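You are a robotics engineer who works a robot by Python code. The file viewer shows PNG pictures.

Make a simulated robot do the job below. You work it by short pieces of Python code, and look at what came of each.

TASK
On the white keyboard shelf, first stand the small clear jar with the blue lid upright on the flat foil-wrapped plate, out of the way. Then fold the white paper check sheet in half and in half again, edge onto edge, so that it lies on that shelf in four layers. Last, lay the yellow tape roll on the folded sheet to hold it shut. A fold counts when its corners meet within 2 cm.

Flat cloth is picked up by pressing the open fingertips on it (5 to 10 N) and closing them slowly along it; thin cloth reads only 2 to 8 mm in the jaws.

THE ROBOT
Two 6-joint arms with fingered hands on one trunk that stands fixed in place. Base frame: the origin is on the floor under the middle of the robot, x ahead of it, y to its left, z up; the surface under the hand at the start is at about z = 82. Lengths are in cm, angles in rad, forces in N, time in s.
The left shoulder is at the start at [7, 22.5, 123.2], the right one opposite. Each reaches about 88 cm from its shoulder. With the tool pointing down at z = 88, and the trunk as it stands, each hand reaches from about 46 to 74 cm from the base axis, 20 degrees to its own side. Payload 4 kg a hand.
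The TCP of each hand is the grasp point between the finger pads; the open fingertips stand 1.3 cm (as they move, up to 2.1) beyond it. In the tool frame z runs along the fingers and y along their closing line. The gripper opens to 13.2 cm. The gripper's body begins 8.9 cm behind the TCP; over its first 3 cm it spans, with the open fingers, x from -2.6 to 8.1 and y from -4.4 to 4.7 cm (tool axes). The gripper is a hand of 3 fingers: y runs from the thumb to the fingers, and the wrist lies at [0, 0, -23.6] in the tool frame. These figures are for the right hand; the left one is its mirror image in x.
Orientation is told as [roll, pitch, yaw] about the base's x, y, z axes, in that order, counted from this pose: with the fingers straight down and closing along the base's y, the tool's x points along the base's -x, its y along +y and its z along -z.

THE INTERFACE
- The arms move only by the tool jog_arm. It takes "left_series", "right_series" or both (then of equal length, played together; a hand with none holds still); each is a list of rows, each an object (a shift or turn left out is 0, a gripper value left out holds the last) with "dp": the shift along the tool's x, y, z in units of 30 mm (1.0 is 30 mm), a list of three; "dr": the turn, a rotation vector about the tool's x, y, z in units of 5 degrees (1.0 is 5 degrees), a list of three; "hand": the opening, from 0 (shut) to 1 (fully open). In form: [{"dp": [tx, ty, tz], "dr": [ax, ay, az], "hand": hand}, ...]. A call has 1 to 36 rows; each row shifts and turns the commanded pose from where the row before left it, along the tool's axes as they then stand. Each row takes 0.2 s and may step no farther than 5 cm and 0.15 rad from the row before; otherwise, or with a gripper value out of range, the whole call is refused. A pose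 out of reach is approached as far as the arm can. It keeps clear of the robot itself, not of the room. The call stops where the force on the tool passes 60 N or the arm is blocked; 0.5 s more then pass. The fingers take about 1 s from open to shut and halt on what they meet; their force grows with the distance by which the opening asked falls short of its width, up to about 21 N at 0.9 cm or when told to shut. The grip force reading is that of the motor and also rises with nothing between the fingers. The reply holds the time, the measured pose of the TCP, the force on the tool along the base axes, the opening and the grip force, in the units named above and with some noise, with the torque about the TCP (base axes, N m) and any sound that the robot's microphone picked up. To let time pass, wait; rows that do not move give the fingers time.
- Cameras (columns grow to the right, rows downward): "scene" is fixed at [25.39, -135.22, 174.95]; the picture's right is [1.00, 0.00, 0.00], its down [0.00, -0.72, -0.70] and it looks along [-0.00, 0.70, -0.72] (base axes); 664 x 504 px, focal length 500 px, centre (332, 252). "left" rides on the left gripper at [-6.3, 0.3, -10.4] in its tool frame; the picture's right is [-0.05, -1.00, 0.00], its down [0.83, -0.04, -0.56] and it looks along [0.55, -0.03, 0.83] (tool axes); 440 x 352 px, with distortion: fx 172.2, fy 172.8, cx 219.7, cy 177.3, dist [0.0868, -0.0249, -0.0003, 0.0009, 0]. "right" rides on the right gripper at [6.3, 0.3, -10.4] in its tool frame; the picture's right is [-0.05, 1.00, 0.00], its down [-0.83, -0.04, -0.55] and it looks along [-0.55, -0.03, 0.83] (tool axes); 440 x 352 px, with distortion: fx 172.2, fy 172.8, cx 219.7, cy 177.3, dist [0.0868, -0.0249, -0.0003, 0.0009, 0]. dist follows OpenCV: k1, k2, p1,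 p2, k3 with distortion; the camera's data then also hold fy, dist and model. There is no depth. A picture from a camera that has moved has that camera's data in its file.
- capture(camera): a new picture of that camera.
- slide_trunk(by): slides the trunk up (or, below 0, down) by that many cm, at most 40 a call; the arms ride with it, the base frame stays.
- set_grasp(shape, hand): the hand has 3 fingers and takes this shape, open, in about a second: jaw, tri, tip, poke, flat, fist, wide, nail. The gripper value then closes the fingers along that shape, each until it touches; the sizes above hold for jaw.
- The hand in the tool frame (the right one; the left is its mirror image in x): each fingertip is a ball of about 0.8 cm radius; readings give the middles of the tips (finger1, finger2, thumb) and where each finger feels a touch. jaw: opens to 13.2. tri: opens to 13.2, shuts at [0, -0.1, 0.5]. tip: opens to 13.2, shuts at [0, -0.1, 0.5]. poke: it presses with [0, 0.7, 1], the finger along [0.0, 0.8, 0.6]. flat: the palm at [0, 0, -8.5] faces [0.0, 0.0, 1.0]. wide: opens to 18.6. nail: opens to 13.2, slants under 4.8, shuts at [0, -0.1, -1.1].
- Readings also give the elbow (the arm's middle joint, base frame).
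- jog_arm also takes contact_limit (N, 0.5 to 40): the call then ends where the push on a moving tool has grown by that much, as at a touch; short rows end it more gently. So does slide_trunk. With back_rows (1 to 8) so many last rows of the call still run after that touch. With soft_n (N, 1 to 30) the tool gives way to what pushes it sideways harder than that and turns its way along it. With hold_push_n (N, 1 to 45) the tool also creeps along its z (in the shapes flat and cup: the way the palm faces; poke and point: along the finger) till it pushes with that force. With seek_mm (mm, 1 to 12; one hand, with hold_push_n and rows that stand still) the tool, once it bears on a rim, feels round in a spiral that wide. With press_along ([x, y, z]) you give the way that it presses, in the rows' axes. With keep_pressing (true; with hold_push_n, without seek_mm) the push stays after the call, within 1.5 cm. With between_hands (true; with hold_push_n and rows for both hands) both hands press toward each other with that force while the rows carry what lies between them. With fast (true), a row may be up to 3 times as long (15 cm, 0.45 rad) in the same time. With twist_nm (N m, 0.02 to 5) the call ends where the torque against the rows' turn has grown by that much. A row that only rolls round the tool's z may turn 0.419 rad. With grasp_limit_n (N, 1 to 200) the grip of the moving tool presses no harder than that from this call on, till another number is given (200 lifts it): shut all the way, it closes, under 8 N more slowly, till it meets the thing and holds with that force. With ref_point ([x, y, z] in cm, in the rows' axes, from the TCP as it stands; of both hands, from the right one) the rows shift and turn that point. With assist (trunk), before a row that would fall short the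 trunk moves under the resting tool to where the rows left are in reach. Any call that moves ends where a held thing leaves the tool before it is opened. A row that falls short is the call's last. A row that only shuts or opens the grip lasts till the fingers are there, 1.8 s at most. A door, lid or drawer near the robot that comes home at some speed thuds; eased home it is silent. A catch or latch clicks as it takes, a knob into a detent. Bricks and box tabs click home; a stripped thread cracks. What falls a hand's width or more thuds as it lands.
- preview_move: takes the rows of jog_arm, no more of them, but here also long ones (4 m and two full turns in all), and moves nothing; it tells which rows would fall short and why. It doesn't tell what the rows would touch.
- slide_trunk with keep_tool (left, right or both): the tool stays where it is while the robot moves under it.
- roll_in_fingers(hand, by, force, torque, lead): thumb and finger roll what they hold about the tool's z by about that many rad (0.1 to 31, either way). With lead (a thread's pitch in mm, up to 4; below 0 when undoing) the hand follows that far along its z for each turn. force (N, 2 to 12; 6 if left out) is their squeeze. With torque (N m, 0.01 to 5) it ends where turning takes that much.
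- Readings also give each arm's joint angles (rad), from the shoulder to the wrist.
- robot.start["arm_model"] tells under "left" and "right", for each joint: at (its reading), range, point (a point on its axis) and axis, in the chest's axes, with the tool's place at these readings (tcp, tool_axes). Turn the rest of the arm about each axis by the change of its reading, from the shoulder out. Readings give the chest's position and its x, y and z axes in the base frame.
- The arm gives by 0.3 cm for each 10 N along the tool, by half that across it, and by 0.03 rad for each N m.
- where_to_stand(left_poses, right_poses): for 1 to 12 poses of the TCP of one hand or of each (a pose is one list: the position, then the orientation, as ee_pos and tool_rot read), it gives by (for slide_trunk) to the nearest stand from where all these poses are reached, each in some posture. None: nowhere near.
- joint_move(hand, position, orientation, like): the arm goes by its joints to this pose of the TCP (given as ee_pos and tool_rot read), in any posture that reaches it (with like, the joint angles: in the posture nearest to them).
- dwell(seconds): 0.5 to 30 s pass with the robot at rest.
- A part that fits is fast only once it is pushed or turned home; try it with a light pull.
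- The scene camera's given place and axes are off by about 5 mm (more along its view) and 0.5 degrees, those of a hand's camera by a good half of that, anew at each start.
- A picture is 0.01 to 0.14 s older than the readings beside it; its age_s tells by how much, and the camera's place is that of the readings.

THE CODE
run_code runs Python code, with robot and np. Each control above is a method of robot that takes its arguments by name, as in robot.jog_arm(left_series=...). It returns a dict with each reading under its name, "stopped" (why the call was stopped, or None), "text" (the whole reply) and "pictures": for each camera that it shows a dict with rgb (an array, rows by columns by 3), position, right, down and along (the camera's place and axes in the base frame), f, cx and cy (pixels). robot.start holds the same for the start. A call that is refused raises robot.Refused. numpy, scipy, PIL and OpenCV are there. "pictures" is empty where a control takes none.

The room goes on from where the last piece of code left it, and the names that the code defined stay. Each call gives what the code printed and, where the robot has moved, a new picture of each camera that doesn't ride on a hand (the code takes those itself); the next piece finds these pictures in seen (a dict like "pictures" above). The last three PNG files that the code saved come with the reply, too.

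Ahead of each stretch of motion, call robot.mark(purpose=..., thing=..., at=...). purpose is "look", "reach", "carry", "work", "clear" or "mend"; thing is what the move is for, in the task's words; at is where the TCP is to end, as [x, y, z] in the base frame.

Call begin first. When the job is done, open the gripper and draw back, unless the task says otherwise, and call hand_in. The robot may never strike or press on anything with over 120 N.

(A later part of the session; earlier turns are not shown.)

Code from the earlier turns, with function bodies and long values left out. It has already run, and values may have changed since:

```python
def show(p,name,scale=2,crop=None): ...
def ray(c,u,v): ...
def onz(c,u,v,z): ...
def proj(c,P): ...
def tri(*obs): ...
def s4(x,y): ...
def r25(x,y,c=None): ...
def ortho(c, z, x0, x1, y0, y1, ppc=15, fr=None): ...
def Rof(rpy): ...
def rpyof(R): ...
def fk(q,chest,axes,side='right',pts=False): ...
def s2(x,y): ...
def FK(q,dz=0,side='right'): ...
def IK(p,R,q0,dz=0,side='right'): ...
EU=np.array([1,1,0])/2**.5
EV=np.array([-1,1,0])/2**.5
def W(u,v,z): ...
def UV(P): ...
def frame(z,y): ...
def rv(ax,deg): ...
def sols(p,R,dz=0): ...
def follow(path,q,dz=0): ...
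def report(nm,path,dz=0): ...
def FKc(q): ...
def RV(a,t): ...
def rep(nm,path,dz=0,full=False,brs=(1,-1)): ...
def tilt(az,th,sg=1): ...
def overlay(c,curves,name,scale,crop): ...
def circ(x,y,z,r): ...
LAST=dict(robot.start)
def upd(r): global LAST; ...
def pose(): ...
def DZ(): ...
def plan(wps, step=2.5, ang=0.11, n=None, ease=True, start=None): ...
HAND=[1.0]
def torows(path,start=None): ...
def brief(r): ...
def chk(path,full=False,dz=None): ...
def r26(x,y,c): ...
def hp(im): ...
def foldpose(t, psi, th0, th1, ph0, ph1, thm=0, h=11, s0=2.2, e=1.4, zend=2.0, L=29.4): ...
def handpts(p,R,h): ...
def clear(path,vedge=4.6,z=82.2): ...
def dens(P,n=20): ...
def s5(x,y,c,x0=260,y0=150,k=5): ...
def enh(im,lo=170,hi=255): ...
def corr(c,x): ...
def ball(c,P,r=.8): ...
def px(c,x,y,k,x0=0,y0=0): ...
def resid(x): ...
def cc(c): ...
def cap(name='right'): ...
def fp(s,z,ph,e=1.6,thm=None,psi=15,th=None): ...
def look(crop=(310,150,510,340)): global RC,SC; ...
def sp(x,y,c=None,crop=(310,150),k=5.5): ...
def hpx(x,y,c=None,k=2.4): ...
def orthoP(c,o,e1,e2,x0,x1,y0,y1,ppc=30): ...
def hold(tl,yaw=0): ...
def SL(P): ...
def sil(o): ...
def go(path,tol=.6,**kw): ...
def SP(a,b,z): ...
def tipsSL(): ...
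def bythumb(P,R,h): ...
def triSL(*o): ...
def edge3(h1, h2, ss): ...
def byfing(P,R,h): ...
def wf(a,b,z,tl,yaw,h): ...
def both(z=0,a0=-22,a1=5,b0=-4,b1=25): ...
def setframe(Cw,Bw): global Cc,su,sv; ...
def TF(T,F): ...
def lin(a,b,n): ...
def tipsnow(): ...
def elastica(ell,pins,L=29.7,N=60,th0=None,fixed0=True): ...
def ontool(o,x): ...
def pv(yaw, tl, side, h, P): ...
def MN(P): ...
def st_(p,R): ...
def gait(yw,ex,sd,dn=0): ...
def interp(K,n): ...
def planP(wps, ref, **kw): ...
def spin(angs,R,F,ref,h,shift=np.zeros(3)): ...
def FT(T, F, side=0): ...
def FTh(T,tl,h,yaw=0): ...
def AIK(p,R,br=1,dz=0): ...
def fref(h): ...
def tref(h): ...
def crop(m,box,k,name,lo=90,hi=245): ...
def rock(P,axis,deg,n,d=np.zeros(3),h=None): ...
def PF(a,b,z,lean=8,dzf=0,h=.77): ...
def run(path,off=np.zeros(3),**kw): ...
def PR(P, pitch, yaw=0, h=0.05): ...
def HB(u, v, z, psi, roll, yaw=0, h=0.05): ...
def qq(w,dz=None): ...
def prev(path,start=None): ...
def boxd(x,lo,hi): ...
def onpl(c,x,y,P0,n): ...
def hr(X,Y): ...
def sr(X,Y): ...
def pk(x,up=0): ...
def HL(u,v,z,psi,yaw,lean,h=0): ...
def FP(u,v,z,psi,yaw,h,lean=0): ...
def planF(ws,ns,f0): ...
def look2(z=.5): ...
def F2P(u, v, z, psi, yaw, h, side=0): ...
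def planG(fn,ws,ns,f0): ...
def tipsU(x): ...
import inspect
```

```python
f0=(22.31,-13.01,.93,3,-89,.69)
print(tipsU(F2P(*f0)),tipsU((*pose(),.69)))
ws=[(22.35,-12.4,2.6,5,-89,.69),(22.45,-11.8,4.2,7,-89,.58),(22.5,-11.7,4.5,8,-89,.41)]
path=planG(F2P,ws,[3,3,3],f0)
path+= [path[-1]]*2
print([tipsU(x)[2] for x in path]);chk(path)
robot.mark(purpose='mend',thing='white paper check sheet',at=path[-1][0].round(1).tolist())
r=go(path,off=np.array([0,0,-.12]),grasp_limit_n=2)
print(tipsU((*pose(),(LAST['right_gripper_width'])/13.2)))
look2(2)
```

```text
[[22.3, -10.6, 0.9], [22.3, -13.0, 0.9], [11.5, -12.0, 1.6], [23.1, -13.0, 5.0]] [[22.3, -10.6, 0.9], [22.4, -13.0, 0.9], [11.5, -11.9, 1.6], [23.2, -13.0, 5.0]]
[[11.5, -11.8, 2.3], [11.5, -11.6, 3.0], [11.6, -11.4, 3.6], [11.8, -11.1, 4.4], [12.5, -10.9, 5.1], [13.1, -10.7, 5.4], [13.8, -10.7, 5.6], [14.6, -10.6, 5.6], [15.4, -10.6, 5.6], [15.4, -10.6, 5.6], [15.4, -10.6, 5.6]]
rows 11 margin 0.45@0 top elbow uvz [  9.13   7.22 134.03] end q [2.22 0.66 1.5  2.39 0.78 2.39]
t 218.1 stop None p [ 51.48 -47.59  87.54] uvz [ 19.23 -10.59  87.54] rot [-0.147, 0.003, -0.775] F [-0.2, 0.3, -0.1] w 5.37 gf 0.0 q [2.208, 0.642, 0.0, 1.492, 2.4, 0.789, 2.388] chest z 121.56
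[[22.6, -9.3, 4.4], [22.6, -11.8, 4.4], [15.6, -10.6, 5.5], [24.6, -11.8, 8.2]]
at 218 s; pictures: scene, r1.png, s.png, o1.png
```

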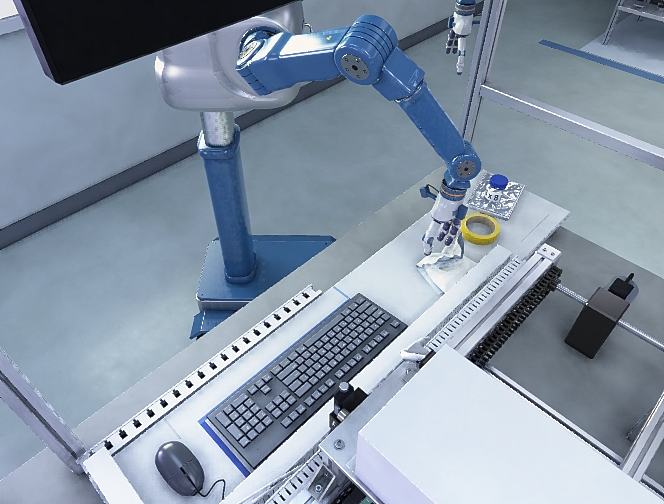

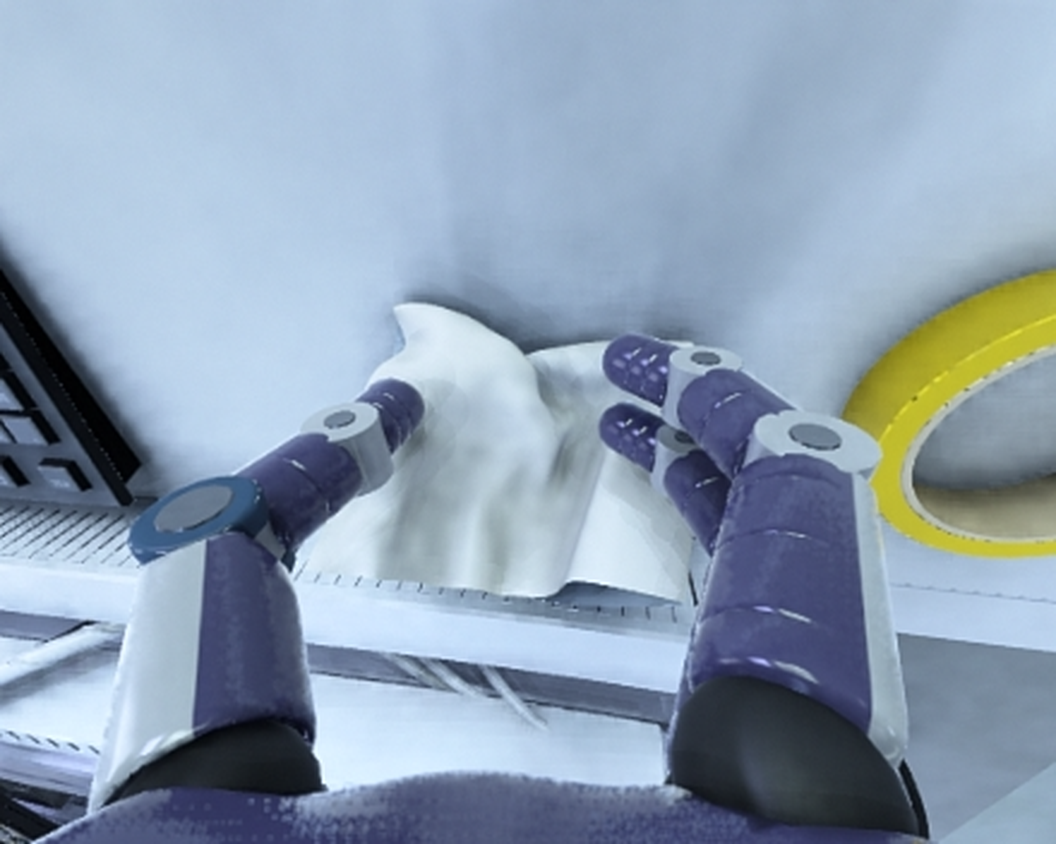

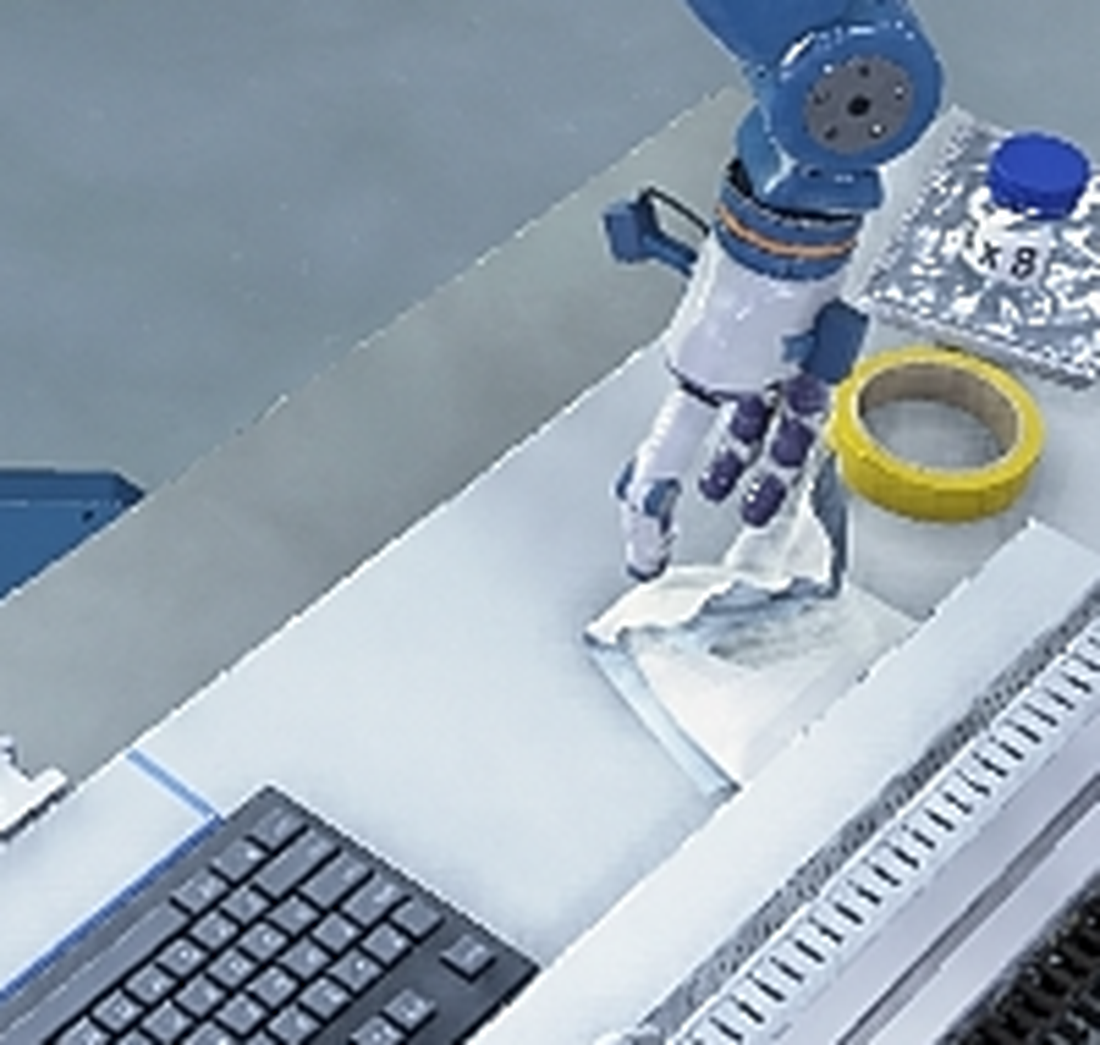

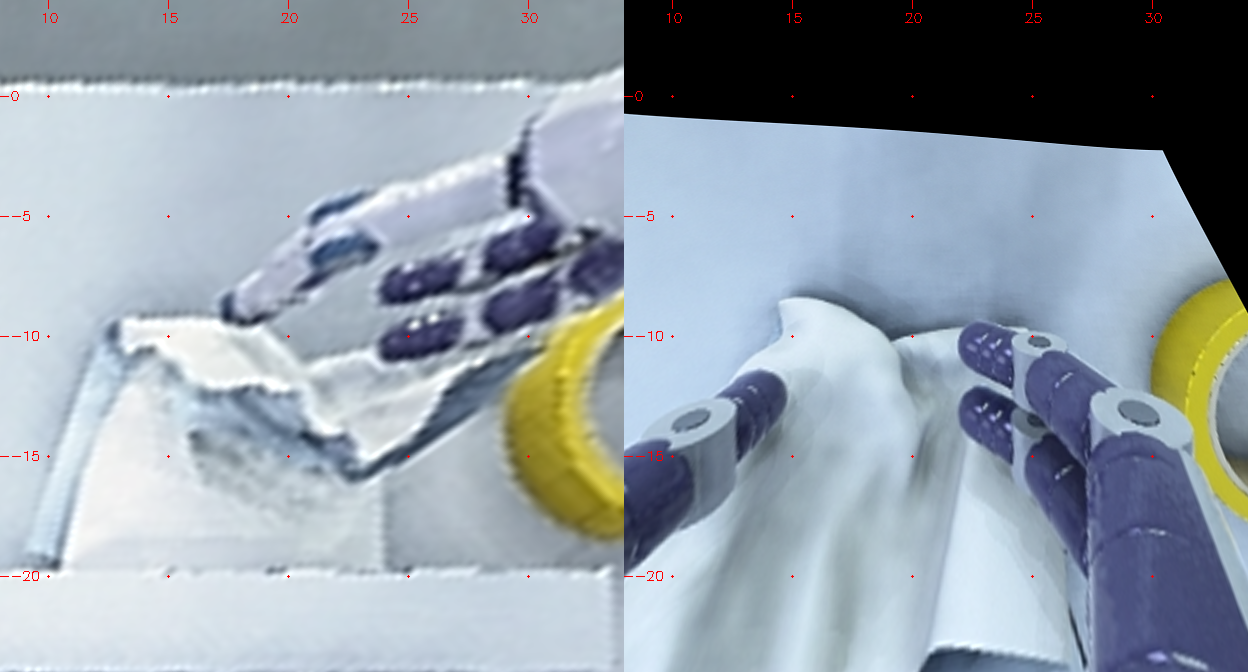

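```python
def avg(cam,n=4):
    cs=[cap(cam) if cam!='right' else cap() for _ in range(n)];c=dict(cs[0]);c['m']=np.mean([x['rgb'].astype(float) for x in cs],0);return c
RA=avg('right');SA=avg('scene')
crop(RA['m'],(115,110,305,270),6,'c1.png',110,250)
crop(SA['m'],(405,225,485,300),13,'c2.png',100,255)
```

```text
at 218 s; pictures: c1.png, c2.png
```

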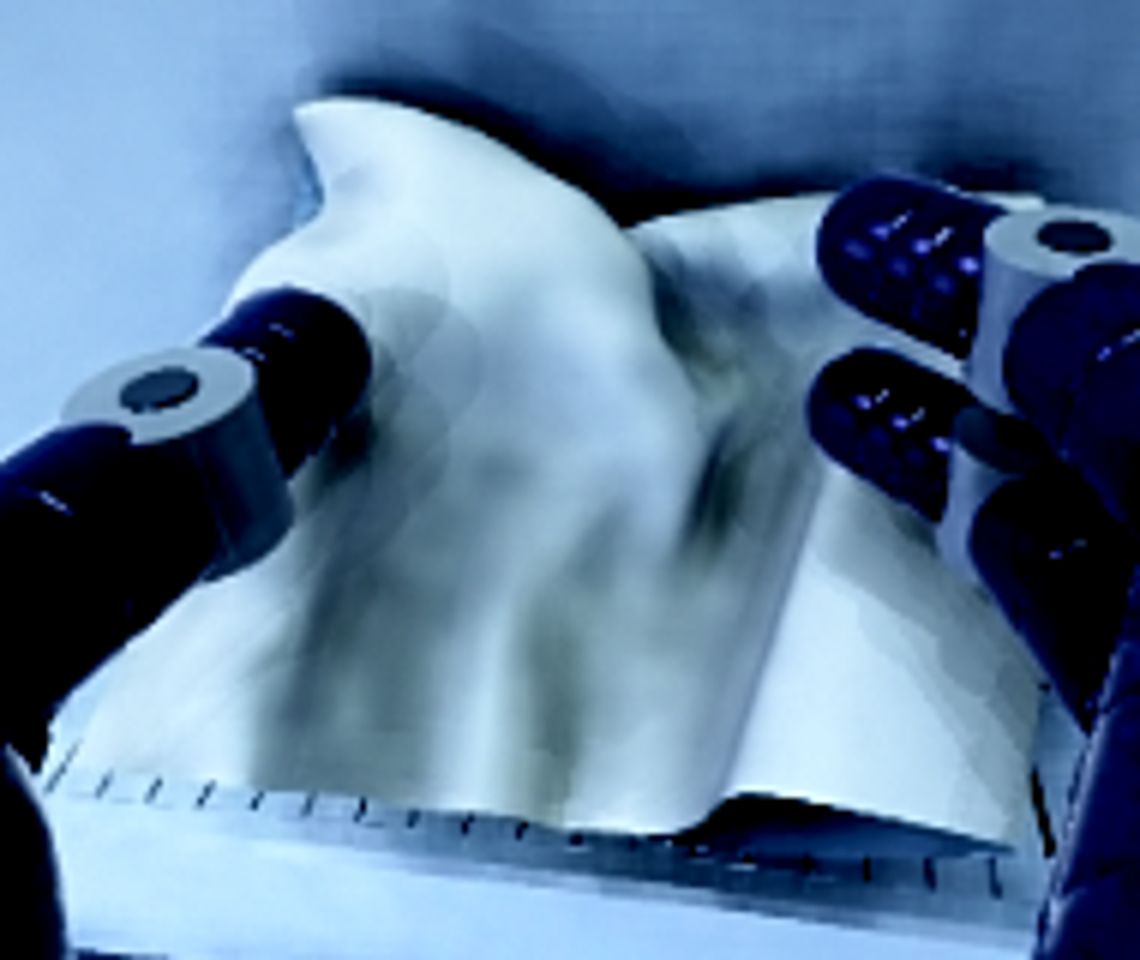

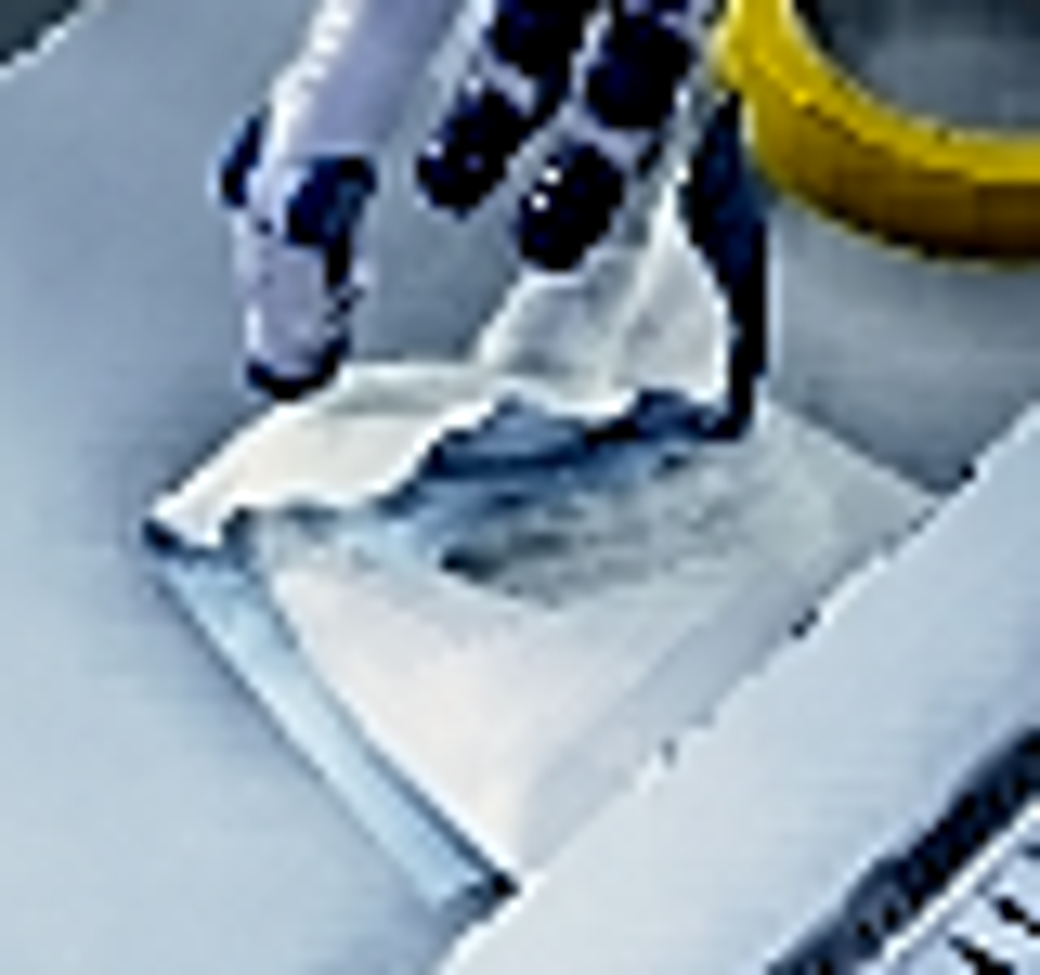

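```python
def T2(h,s,hb=(115,110,6),sb=(405,225,13)):
    P,e=tri(px(RA,h[0],h[1],hb[2],hb[0],hb[1]),px(SA,s[0],s[1],sb[2],sb[0],sb[1]));return (UV(P)-[0,0,82.15]).round(1),e
for n,h,s in [('kink',(297,108),(148,522)),('edge dent',(322,205),(215,548)),('edge bulge',(245,270),(235,515)),('notch',(625,228),(478,365)),('A?',(75,775),(390,505)),('A2?',(75,775),(330,510)),('ridge end',(735,797),(715,420)),('rim corner',(1015,850),(700,130)),('wave',(620,835),(650,395))]:
    print(n,T2(h,s))
for z in (1,2,3,4):
    print(z,[(UV(onz(*px(RA,x,y,6,115,110),82.15+z)))[:2].round(1).tolist() for x,y in [(297,108),(322,205),(245,270),(420,240),(450,130),(625,228),(1040,198),(820,480)]])
```

```text
kink (array([13.9, -8.9,  0.8]), [0.05, 0.05])
edge dent (array([ 14. , -10.3,   1.1]), [0.06, 0.06])
edge bulge (array([ 13.5, -10.8,   2.8]), [0.07, 0.07])
notch (array([ 19.7, -10.9,   2.2]), [0.92, 0.92])
A? (array([ 11.9, -15.4,   7.8]), [0.52, 0.52])
A2? (array([ 11.6, -15. ,   7.7]), [1.05, 1.05])
ridge end (array([ 20.4, -17.2,   5.6]), [0.86, 0.86])
rim corner (array([ 23.6, -13.7,   8.5]), [0.63, 0.63])
wave (array([ 18.9, -16.5,   6.8]), [0.86, 0.86])
1 [[14.0, -8.9], [14.0, -10.4], [12.4, -11.6], [15.6, -11.0], [16.3, -9.2], [19.0, -10.7], [25.0, -10.1], [22.2, -15.4]]
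2 [[14.5, -8.5], [14.5, -10.0], [13.0, -11.1], [16.0, -10.5], [16.7, -8.8], [19.1, -10.2], [24.8, -9.7], [22.2, -14.6]]
3 [[15.0, -8.2], [15.0, -9.5], [13.6, -10.6], [16.4, -10.0], [17.1, -8.4], [19.3, -9.8], [24.5, -9.3], [22.2, -13.8]]
4 [[15.5, -7.9], [15.6, -9.1], [14.3, -10.1], [16.8, -9.5], [17.4, -8.1], [19.5, -9.3], [24.3, -8.8], [22.1, -13.1]]
at 218 s; pictures: none, as the robot has not moved
```

```python
f0=(22.6,-11.8,4.4,8,-89,.41)
ws=[(22.75,-12.3,2.6,2,-89,.41),(22.75,-12.9,1.3,-.8,-89,.41),(22.75,-13.0,.75,-.8,-89,.41)]
path=planG(F2P,ws,[4,4,3],f0)
path+= [path[-1]]*2
print([tipsU(x)[2] for x in path]);chk(path)
robot.mark(purpose='mend',thing='white paper check sheet',at=path[-1][0].round(1).tolist())
r=go(path,grasp_limit_n=1)
def tipsM():
    p,R=pose();return [np.round(UV(p+R@np.array(t))-[0,0,82.15],2).tolist() for t in LAST['right_fingertips']]
def wr():
    F=np.array(LAST['right_force']);M=np.array(LAST['right_moment']);return 'F uvz',np.round([F@EU,F@EV,F[2]],1),'M uvz',np.round([M@EU,M@EV,M[2]],2)
print(tipsM(),wr(),[l for l in r['text'].split('\n') if 'touch' in l])
look2(1)
```

```text
[[15.6, -10.8, 4.8], [15.6, -10.9, 4.1], [15.6, -11.1, 3.5], [15.6, -11.2, 2.9], [15.6, -11.4, 2.5], [15.6, -11.5, 2.0], [15.6, -11.7, 1.6], [15.6, -11.8, 1.3], [15.6, -11.9, 1.1], [15.6, -11.9, 0.9], [15.6, -11.9, 0.8], [15.6, -11.9, 0.8], [15.6, -11.9, 0.8]]
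rows 13 margin 0.30@10 top elbow uvz [  8.83   6.99 133.6 ] end q [2.12 0.72 1.43 2.57 0.63 2.17]
t 220.9 stop None p [ 52.13 -48.59  83.64] uvz [ 18.98 -11.75  83.64] rot [0.006, 0.0, -0.766] F [-1.4, 1.2, 7.0] w 5.38 gf 0.0 q [2.124, 0.724, 0.0, 1.431, 2.555, 0.641, 2.175] chest z 121.57
[[22.46, -10.55, 0.97], [22.44, -12.9, 1.02], [15.39, -11.87, 1.08]] ('F uvz', array([-0.1,  1.8,  7. ]), 'M uvz', array([-0.01,  0.13,  0.01])) []
at 221 s; pictures: scene, r1.png, s.png, o1.png
```

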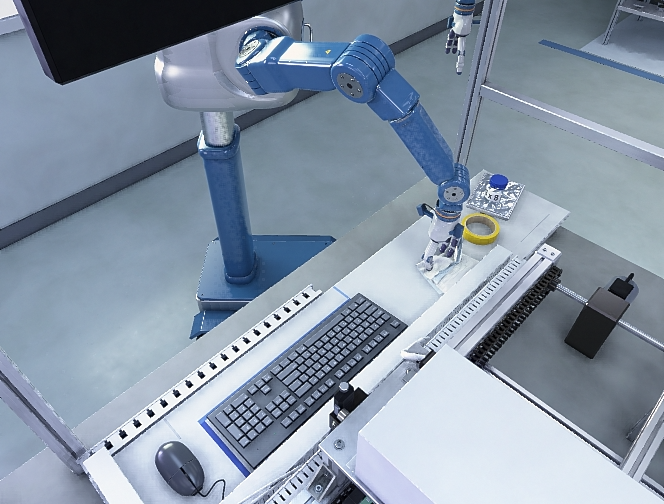

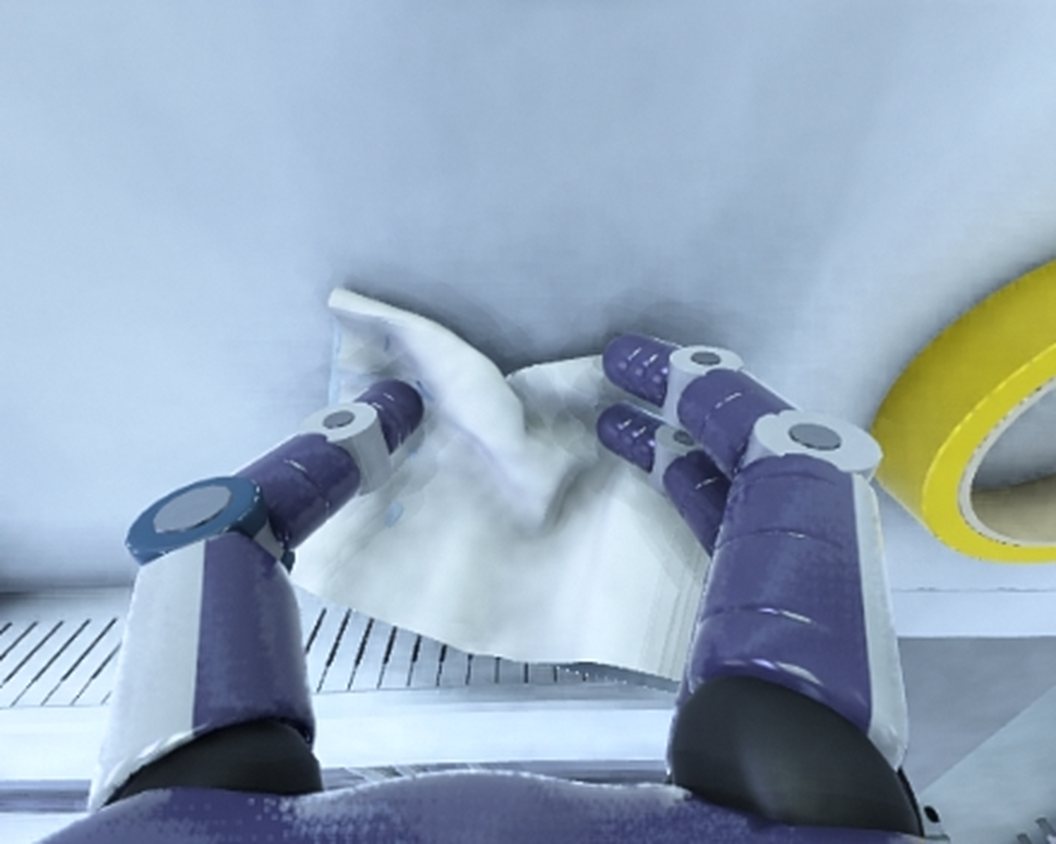

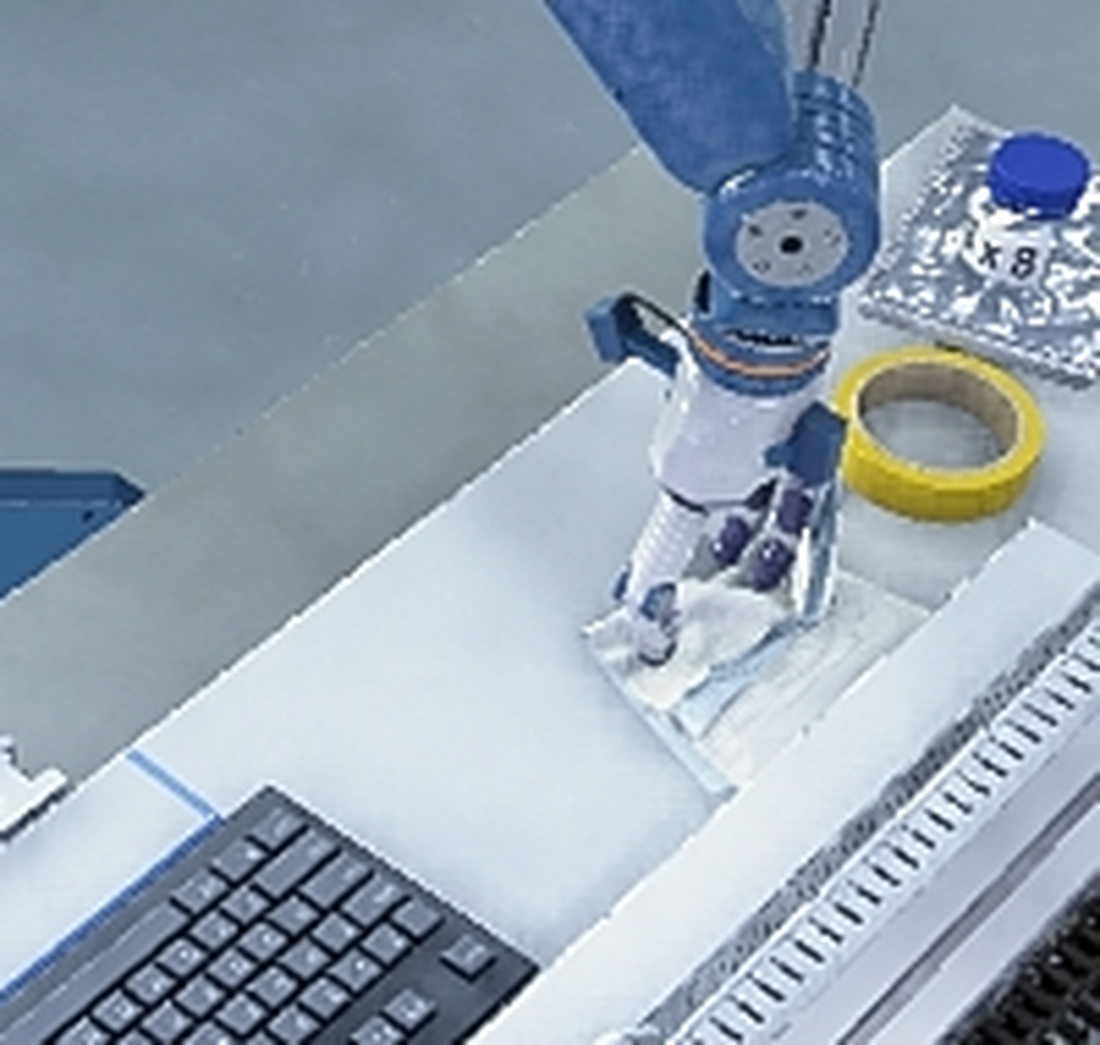

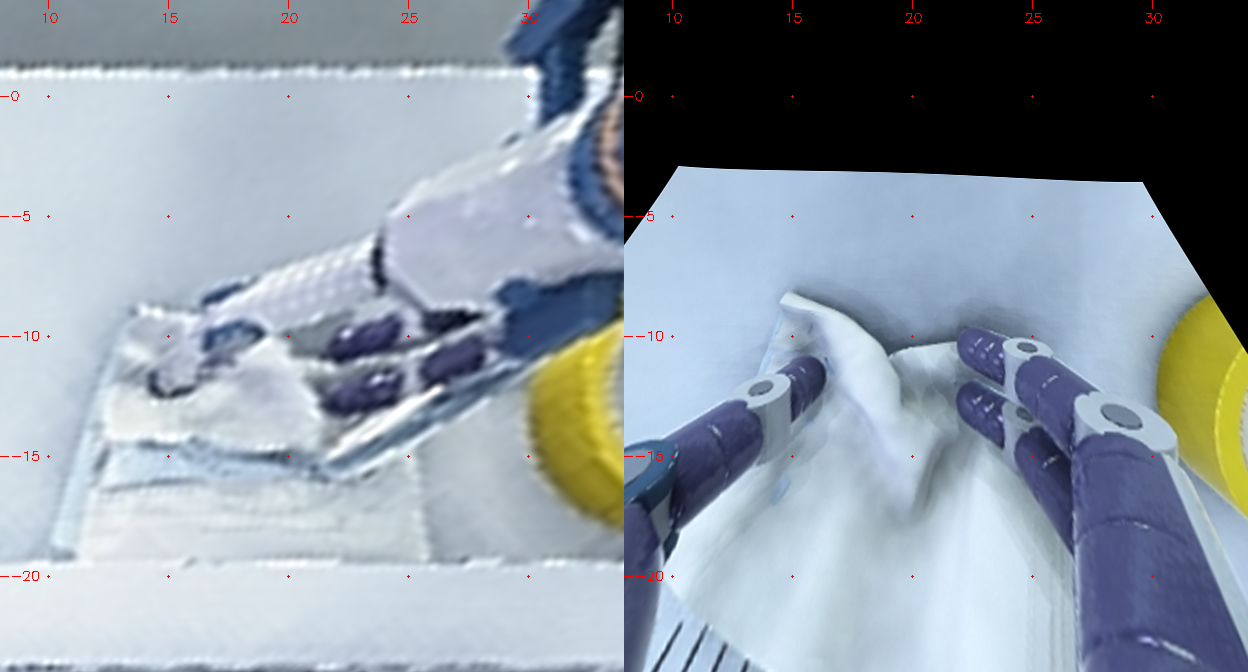

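```python
CMD=[path[-1]]
def runC(path,**kw):
    r=upd(robot.jog_arm(right_series=torows(path,CMD[0][:2]),**kw));HAND[0]=path[-1][2];CMD[0]=path[-1];brief(r);print(tipsM(),wr());return r
f0=(22.75,-13.0,.75,-.8,-89,.41)
ws=[(22.75,-13.0,.45,.6,-89,.41),(22.75,-13.0,.45,.6,-89,.56)]
path=planG(F2P,ws[:1],[2],f0)+[F2P(22.75,-13,.45,.6,-89,h) for h in np.linspace(.41,.56,6)[1:]]
path+=[path[-1]]*2
chk(path)
robot.mark(purpose='mend',thing='white paper check sheet',at=path[-1][0].round(1).tolist())
r=runC(path,grasp_limit_n=1)
look2(1)
```

```text
rows 9 margin 0.30@0 top elbow uvz [  8.29   6.02 130.96] end q [2.12 0.73 1.43 2.52 0.64 2.19]
t 223.3 stop None p [ 51.64 -49.18  83.57] uvz [ 18.22 -11.82  83.57] rot [-0.005, -0.004, -0.766] F [-0.4, -0.2, 10.2] w 7.58 gf 0.0 q [2.129, 0.744, 0.0, 1.442, 2.508, 0.641, 2.199] chest z 121.58
[[22.7, -10.5, 0.84], [22.69, -12.95, 0.88], [13.66, -11.91, 1.04]] ('F uvz', array([-0.4,  0.1, 10.2]), 'M uvz', array([-0.07, -0.28,  0.03]))
at 223 s; pictures: scene, r1.png, s.png, o1.png
```

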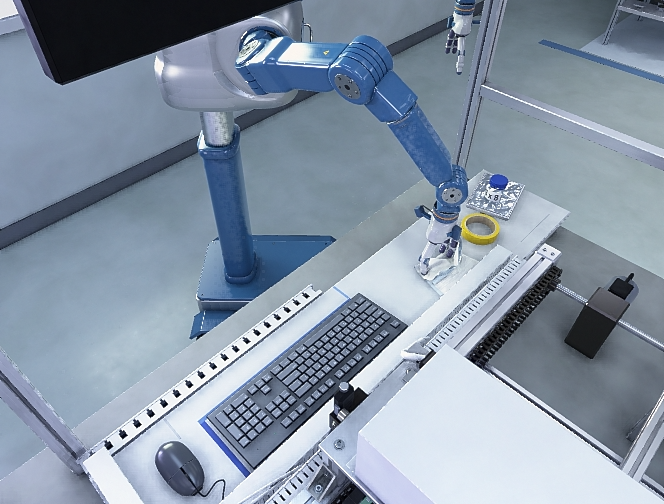

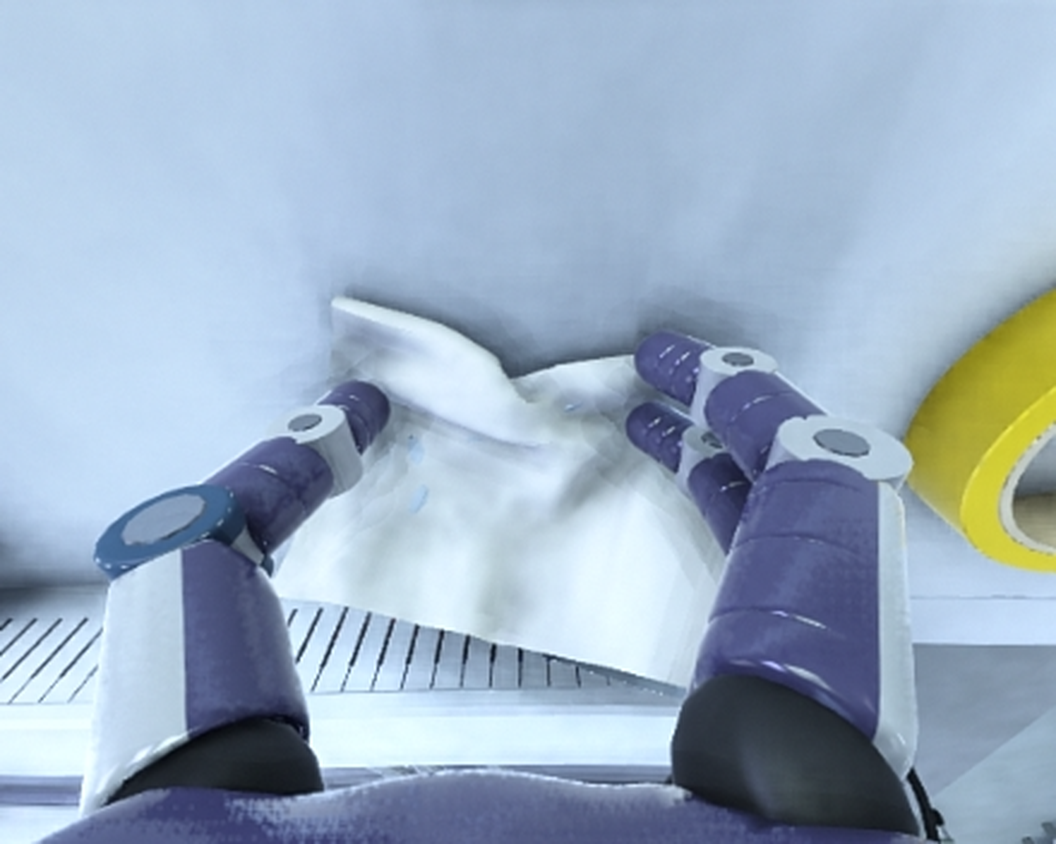

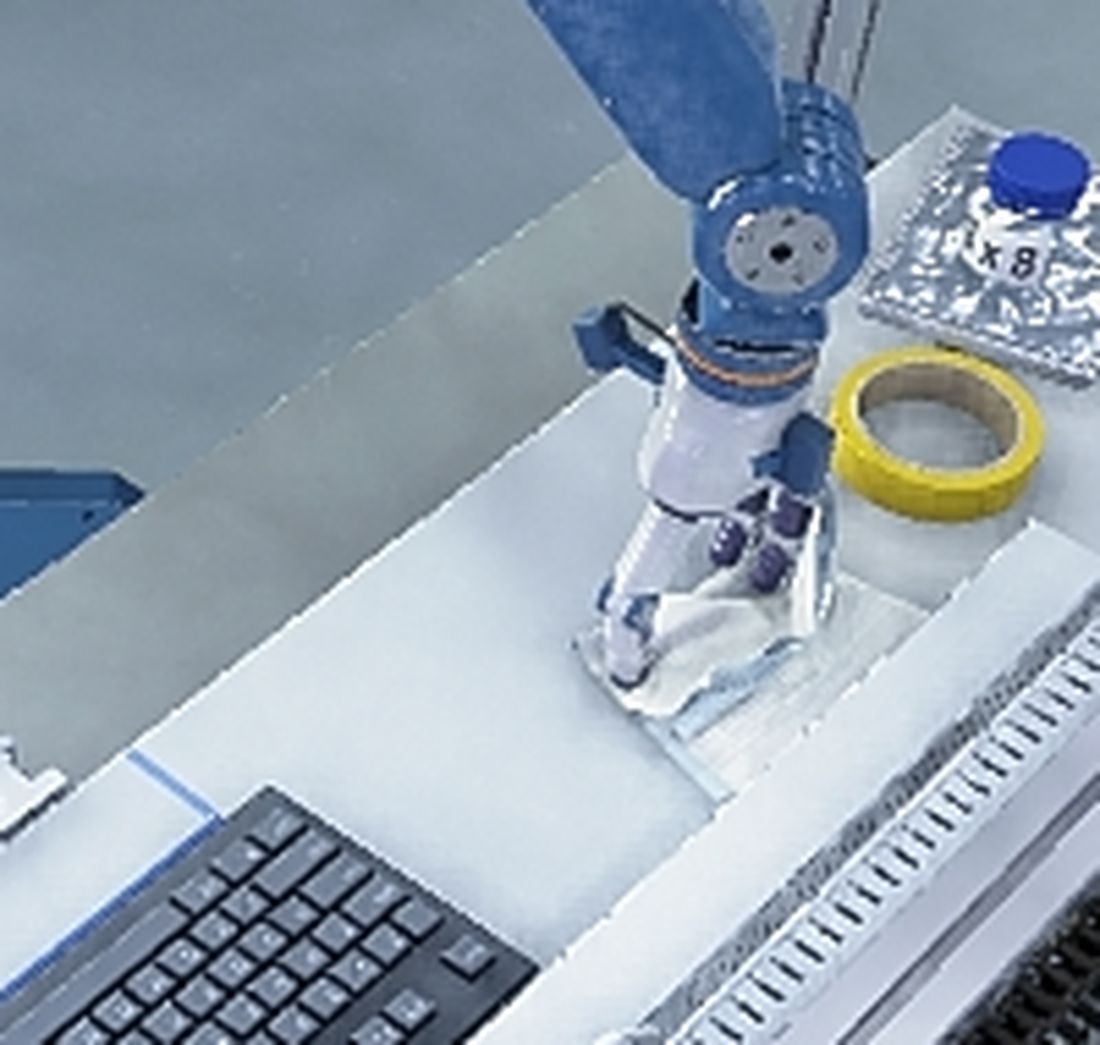

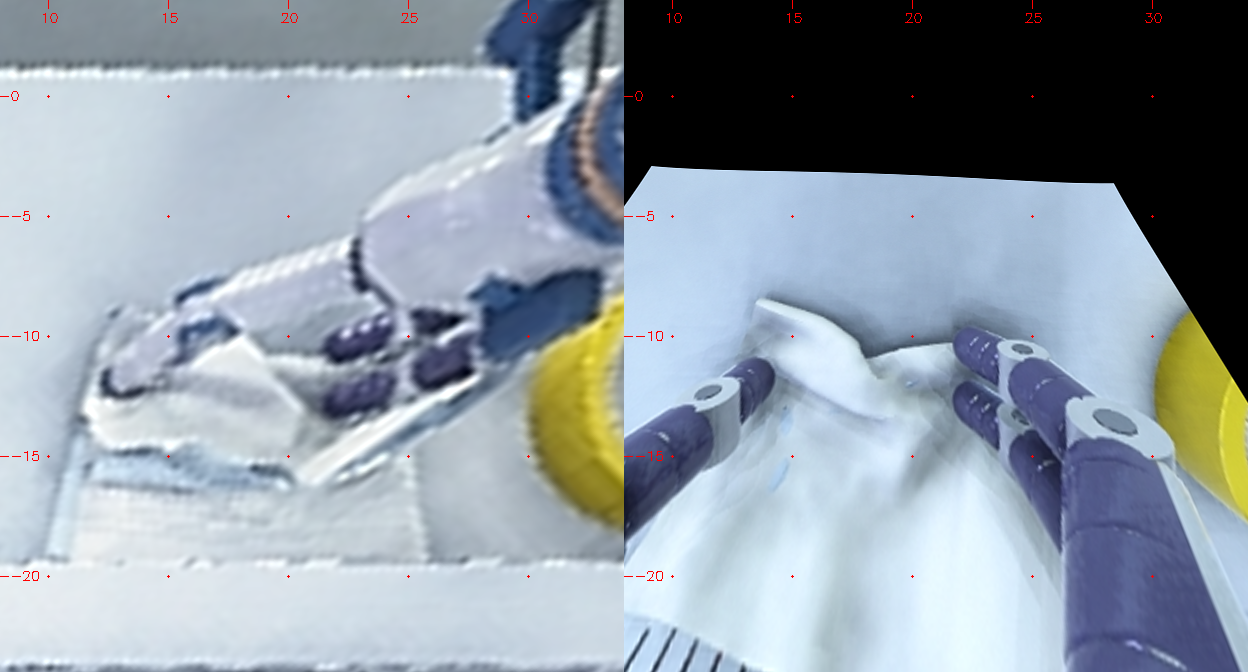

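```python
def zoom(hb=(105,110,305,300),sb=(405,225,485,300),k=6):
    global RA,SA,HBX,SBX
    RA=avg('right');SA=avg('scene');HBX=(hb[0],hb[1],k);SBX=(sb[0],sb[1],13)
    crop(RA['m'],hb,k,'c1.png',130,255);crop(SA['m'],sb,13,'c2.png',110,255)
def T2(h,s):
    P,e=tri(px(RA,h[0],h[1],HBX[2],HBX[0],HBX[1]),px(SA,s[0],s[1],SBX[2],SBX[0],SBX[1]));return (UV(P)-[0,0,82.15]).round(1),e[0]
def HZ(h,z): return UV(onz(*px(RA,h[0],h[1],HBX[2],HBX[0],HBX[1]),82.15+z))[:2].round(1)
def SZ(s,z): return UV(onz(*px(SA,s[0],s[1],SBX[2],SBX[0],SBX[1]),82.15+z))[:2].round(1)
zoom()
```

```text
at 223 s; pictures: c1.png, c2.png
```

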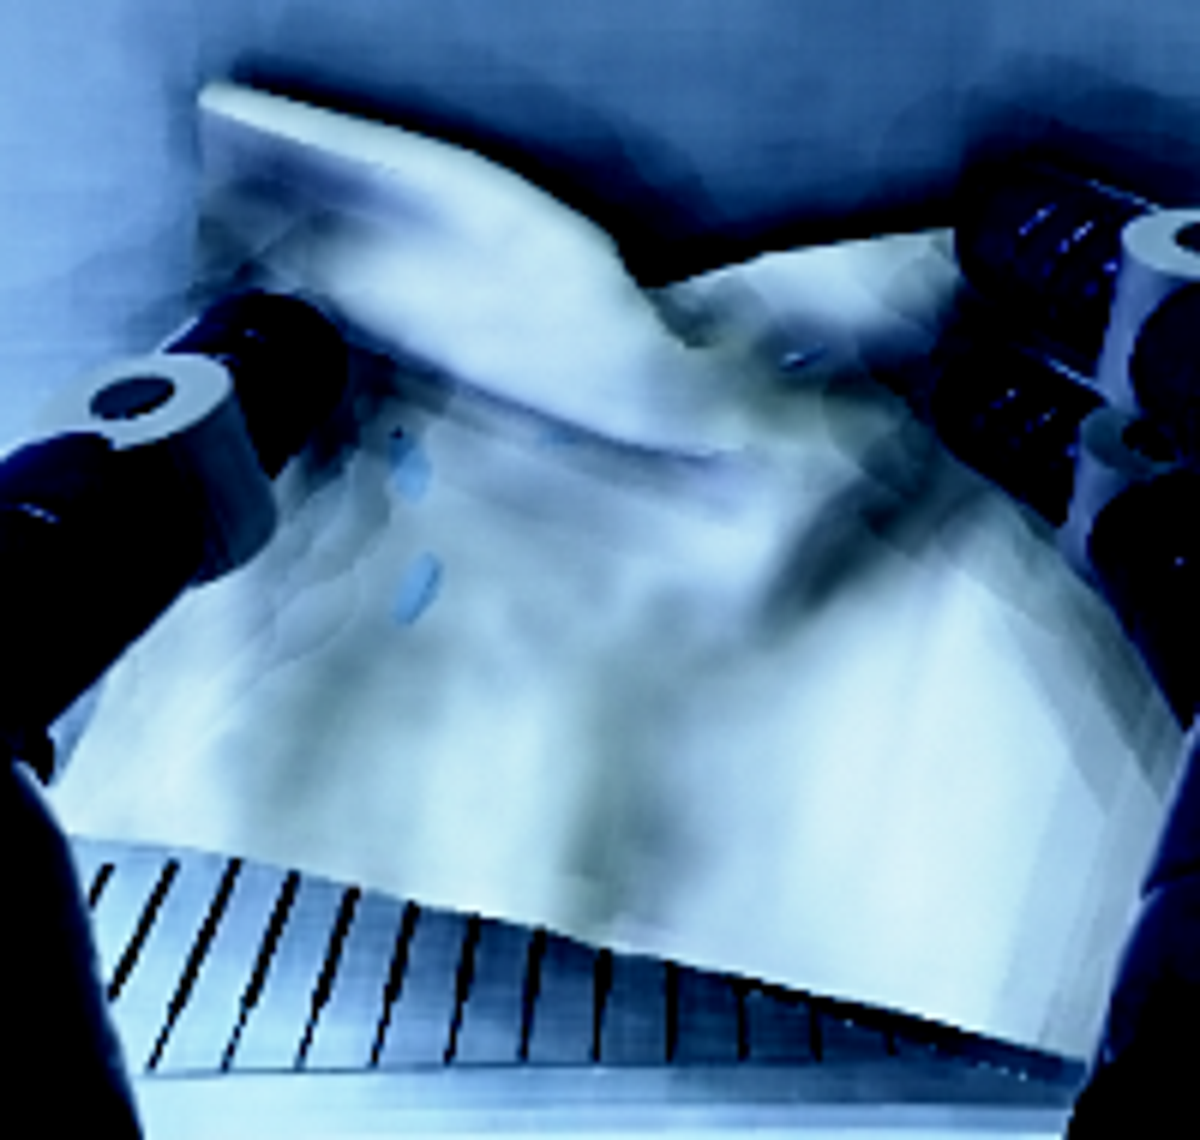

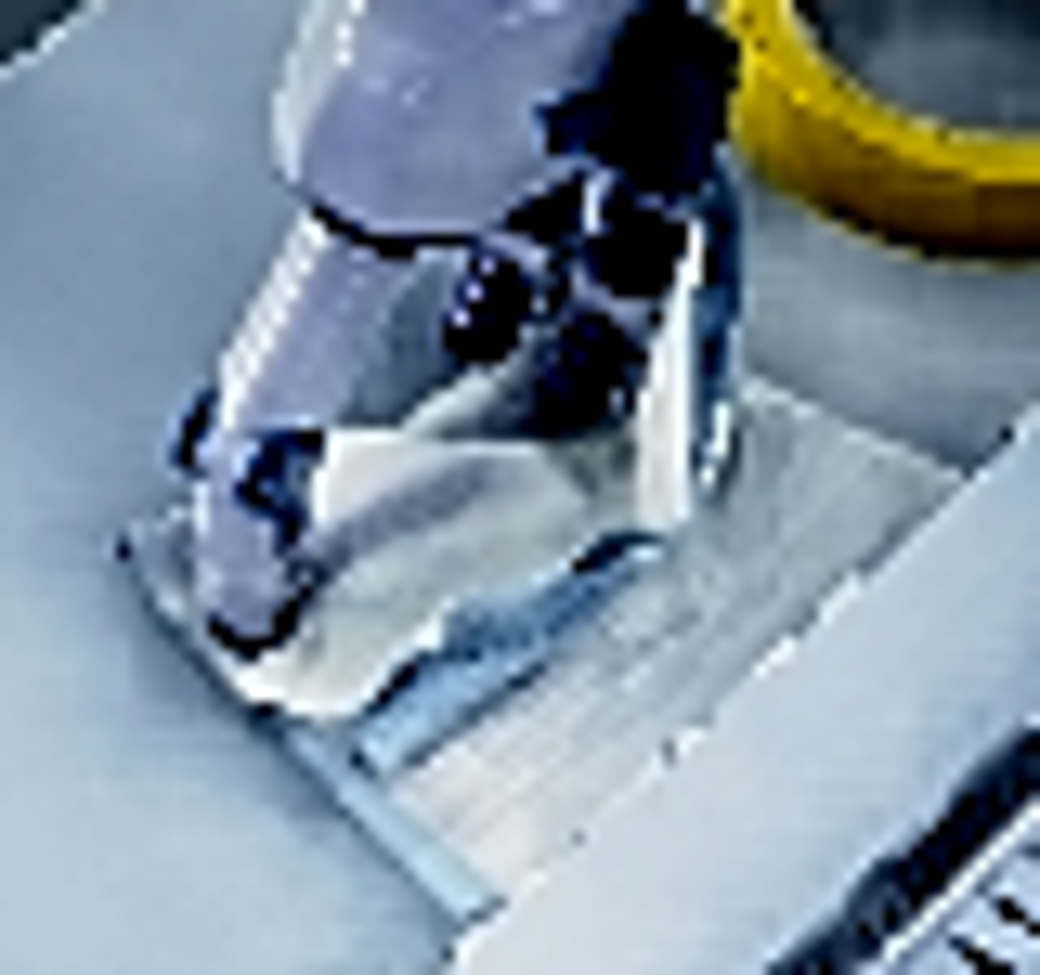

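```python
for n,h,s in [('kink',(203,92),(120,545)),('A',(45,830),(350,725)),('A',(45,830),(320,720)),('notch',(650,290),(395,432)),('lobe',(480,155),(330,435)),('mid edge',(600,948),(600,545)),('mid edge',(600,948),(450,620))]:
    print(n,T2(h,s))
for s in [(350,725),(375,775),(250,705),(465,920),(500,900),(965,472),(745,375),(660,540),(710,490),(720,170)]:
    print(s,[SZ(s,z).tolist() for z in (0,2,4,6,8)])
```

```text
kink (array([13.3, -8.7,  0.4]), 0.02)
A (array([ 10.2, -16.3,   4. ]), 0.41)
A (array([ 10.1, -16. ,   4. ]), 0.66)
notch (array([ 18.3, -10.9,   1.4]), 0.25)
lobe (array([16.9, -9.7,  1.6]), 0.8)
mid edge (array([ 16.8, -17.2,   4.9]), 0.74)
mid edge (array([ 15.6, -16.3,   4.3]), 2.26)
(350, 725) [[13.1, -14.4], [11.5, -15.2], [9.8, -16.1], [8.2, -16.9], [6.6, -17.8]]
(375, 775) [[12.4, -15.5], [10.8, -16.3], [9.2, -17.1], [7.6, -18.0], [6.0, -18.8]]
(250, 705) [[12.1, -12.7], [10.5, -13.6], [9.0, -14.5], [7.4, -15.4], [5.8, -16.3]]
(465, 920) [[10.7, -18.8], [9.2, -19.5], [7.6, -20.3], [6.1, -21.0], [4.5, -21.8]]
(500, 900) [[11.6, -18.9], [10.0, -19.7], [8.4, -20.4], [6.9, -21.2], [5.3, -22.0]]
(965, 472) [[26.8, -18.9], [24.9, -19.7], [23.0, -20.5], [21.1, -21.2], [19.2, -22.0]]
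(745, 375) [[26.0, -14.4], [24.1, -15.2], [22.2, -16.1], [20.4, -16.9], [18.5, -17.8]]
(660, 540) [[21.1, -15.8], [19.3, -16.6], [17.6, -17.4], [15.8, -18.2], [14.0, -19.1]]
(710, 490) [[22.9, -15.7], [21.1, -16.5], [19.3, -17.3], [17.5, -18.2], [15.6, -19.0]]
(720, 170) [[30.5, -10.6], [28.6, -11.6], [26.6, -12.5], [24.6, -13.4], [22.6, -14.4]]
at 223 s; pictures: none, as the robot has not moved
```

```python
f0=(22.75,-13.0,.45,.6,-89,.56)
path=planG(F2P,[(22.75,-13.0,.33,-1.2,-89,.56)],[2],f0)+[F2P(22.75,-13,.33,p_,y_,h) for h,p_,y_ in zip(np.linspace(.56,.69,5)[1:],np.linspace(-1.2,-1.1,5)[1:],np.linspace(-89,-88,5)[1:])]
path+=[path[-1]]*2
chk(path)
robot.mark(purpose='mend',thing='white paper check sheet',at=path[-1][0].round(1).tolist())
r=runC(path,grasp_limit_n=1)
look2(1);zoom(hb=(95,110,315,300),k=5)
```

```text
rows 8 margin 0.32@1 top elbow uvz [  7.28   5.95 130.8 ] end q [2.13 0.78 1.44 2.52 0.63 2.14]
t 225.4 stop None p [ 51.06 -49.97  83.52] uvz [ 17.25 -11.97  83.52] rot [0.018, -0.003, -0.748] F [1.6, 1.3, 11.4] w 8.68 gf 0.0 q [2.145, 0.789, 0.0, 1.442, 2.499, 0.641, 2.15] chest z 121.69
[[22.55, -10.65, 0.99], [22.16, -13.06, 0.8], [11.97, -12.16, 0.79]] ('F uvz', array([ 2.1, -0.2, 11.4]), 'M uvz', array([-0.09, -0.01,  0.03]))
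at 226 s; pictures: scene, o1.png, c1.png, c2.png
```

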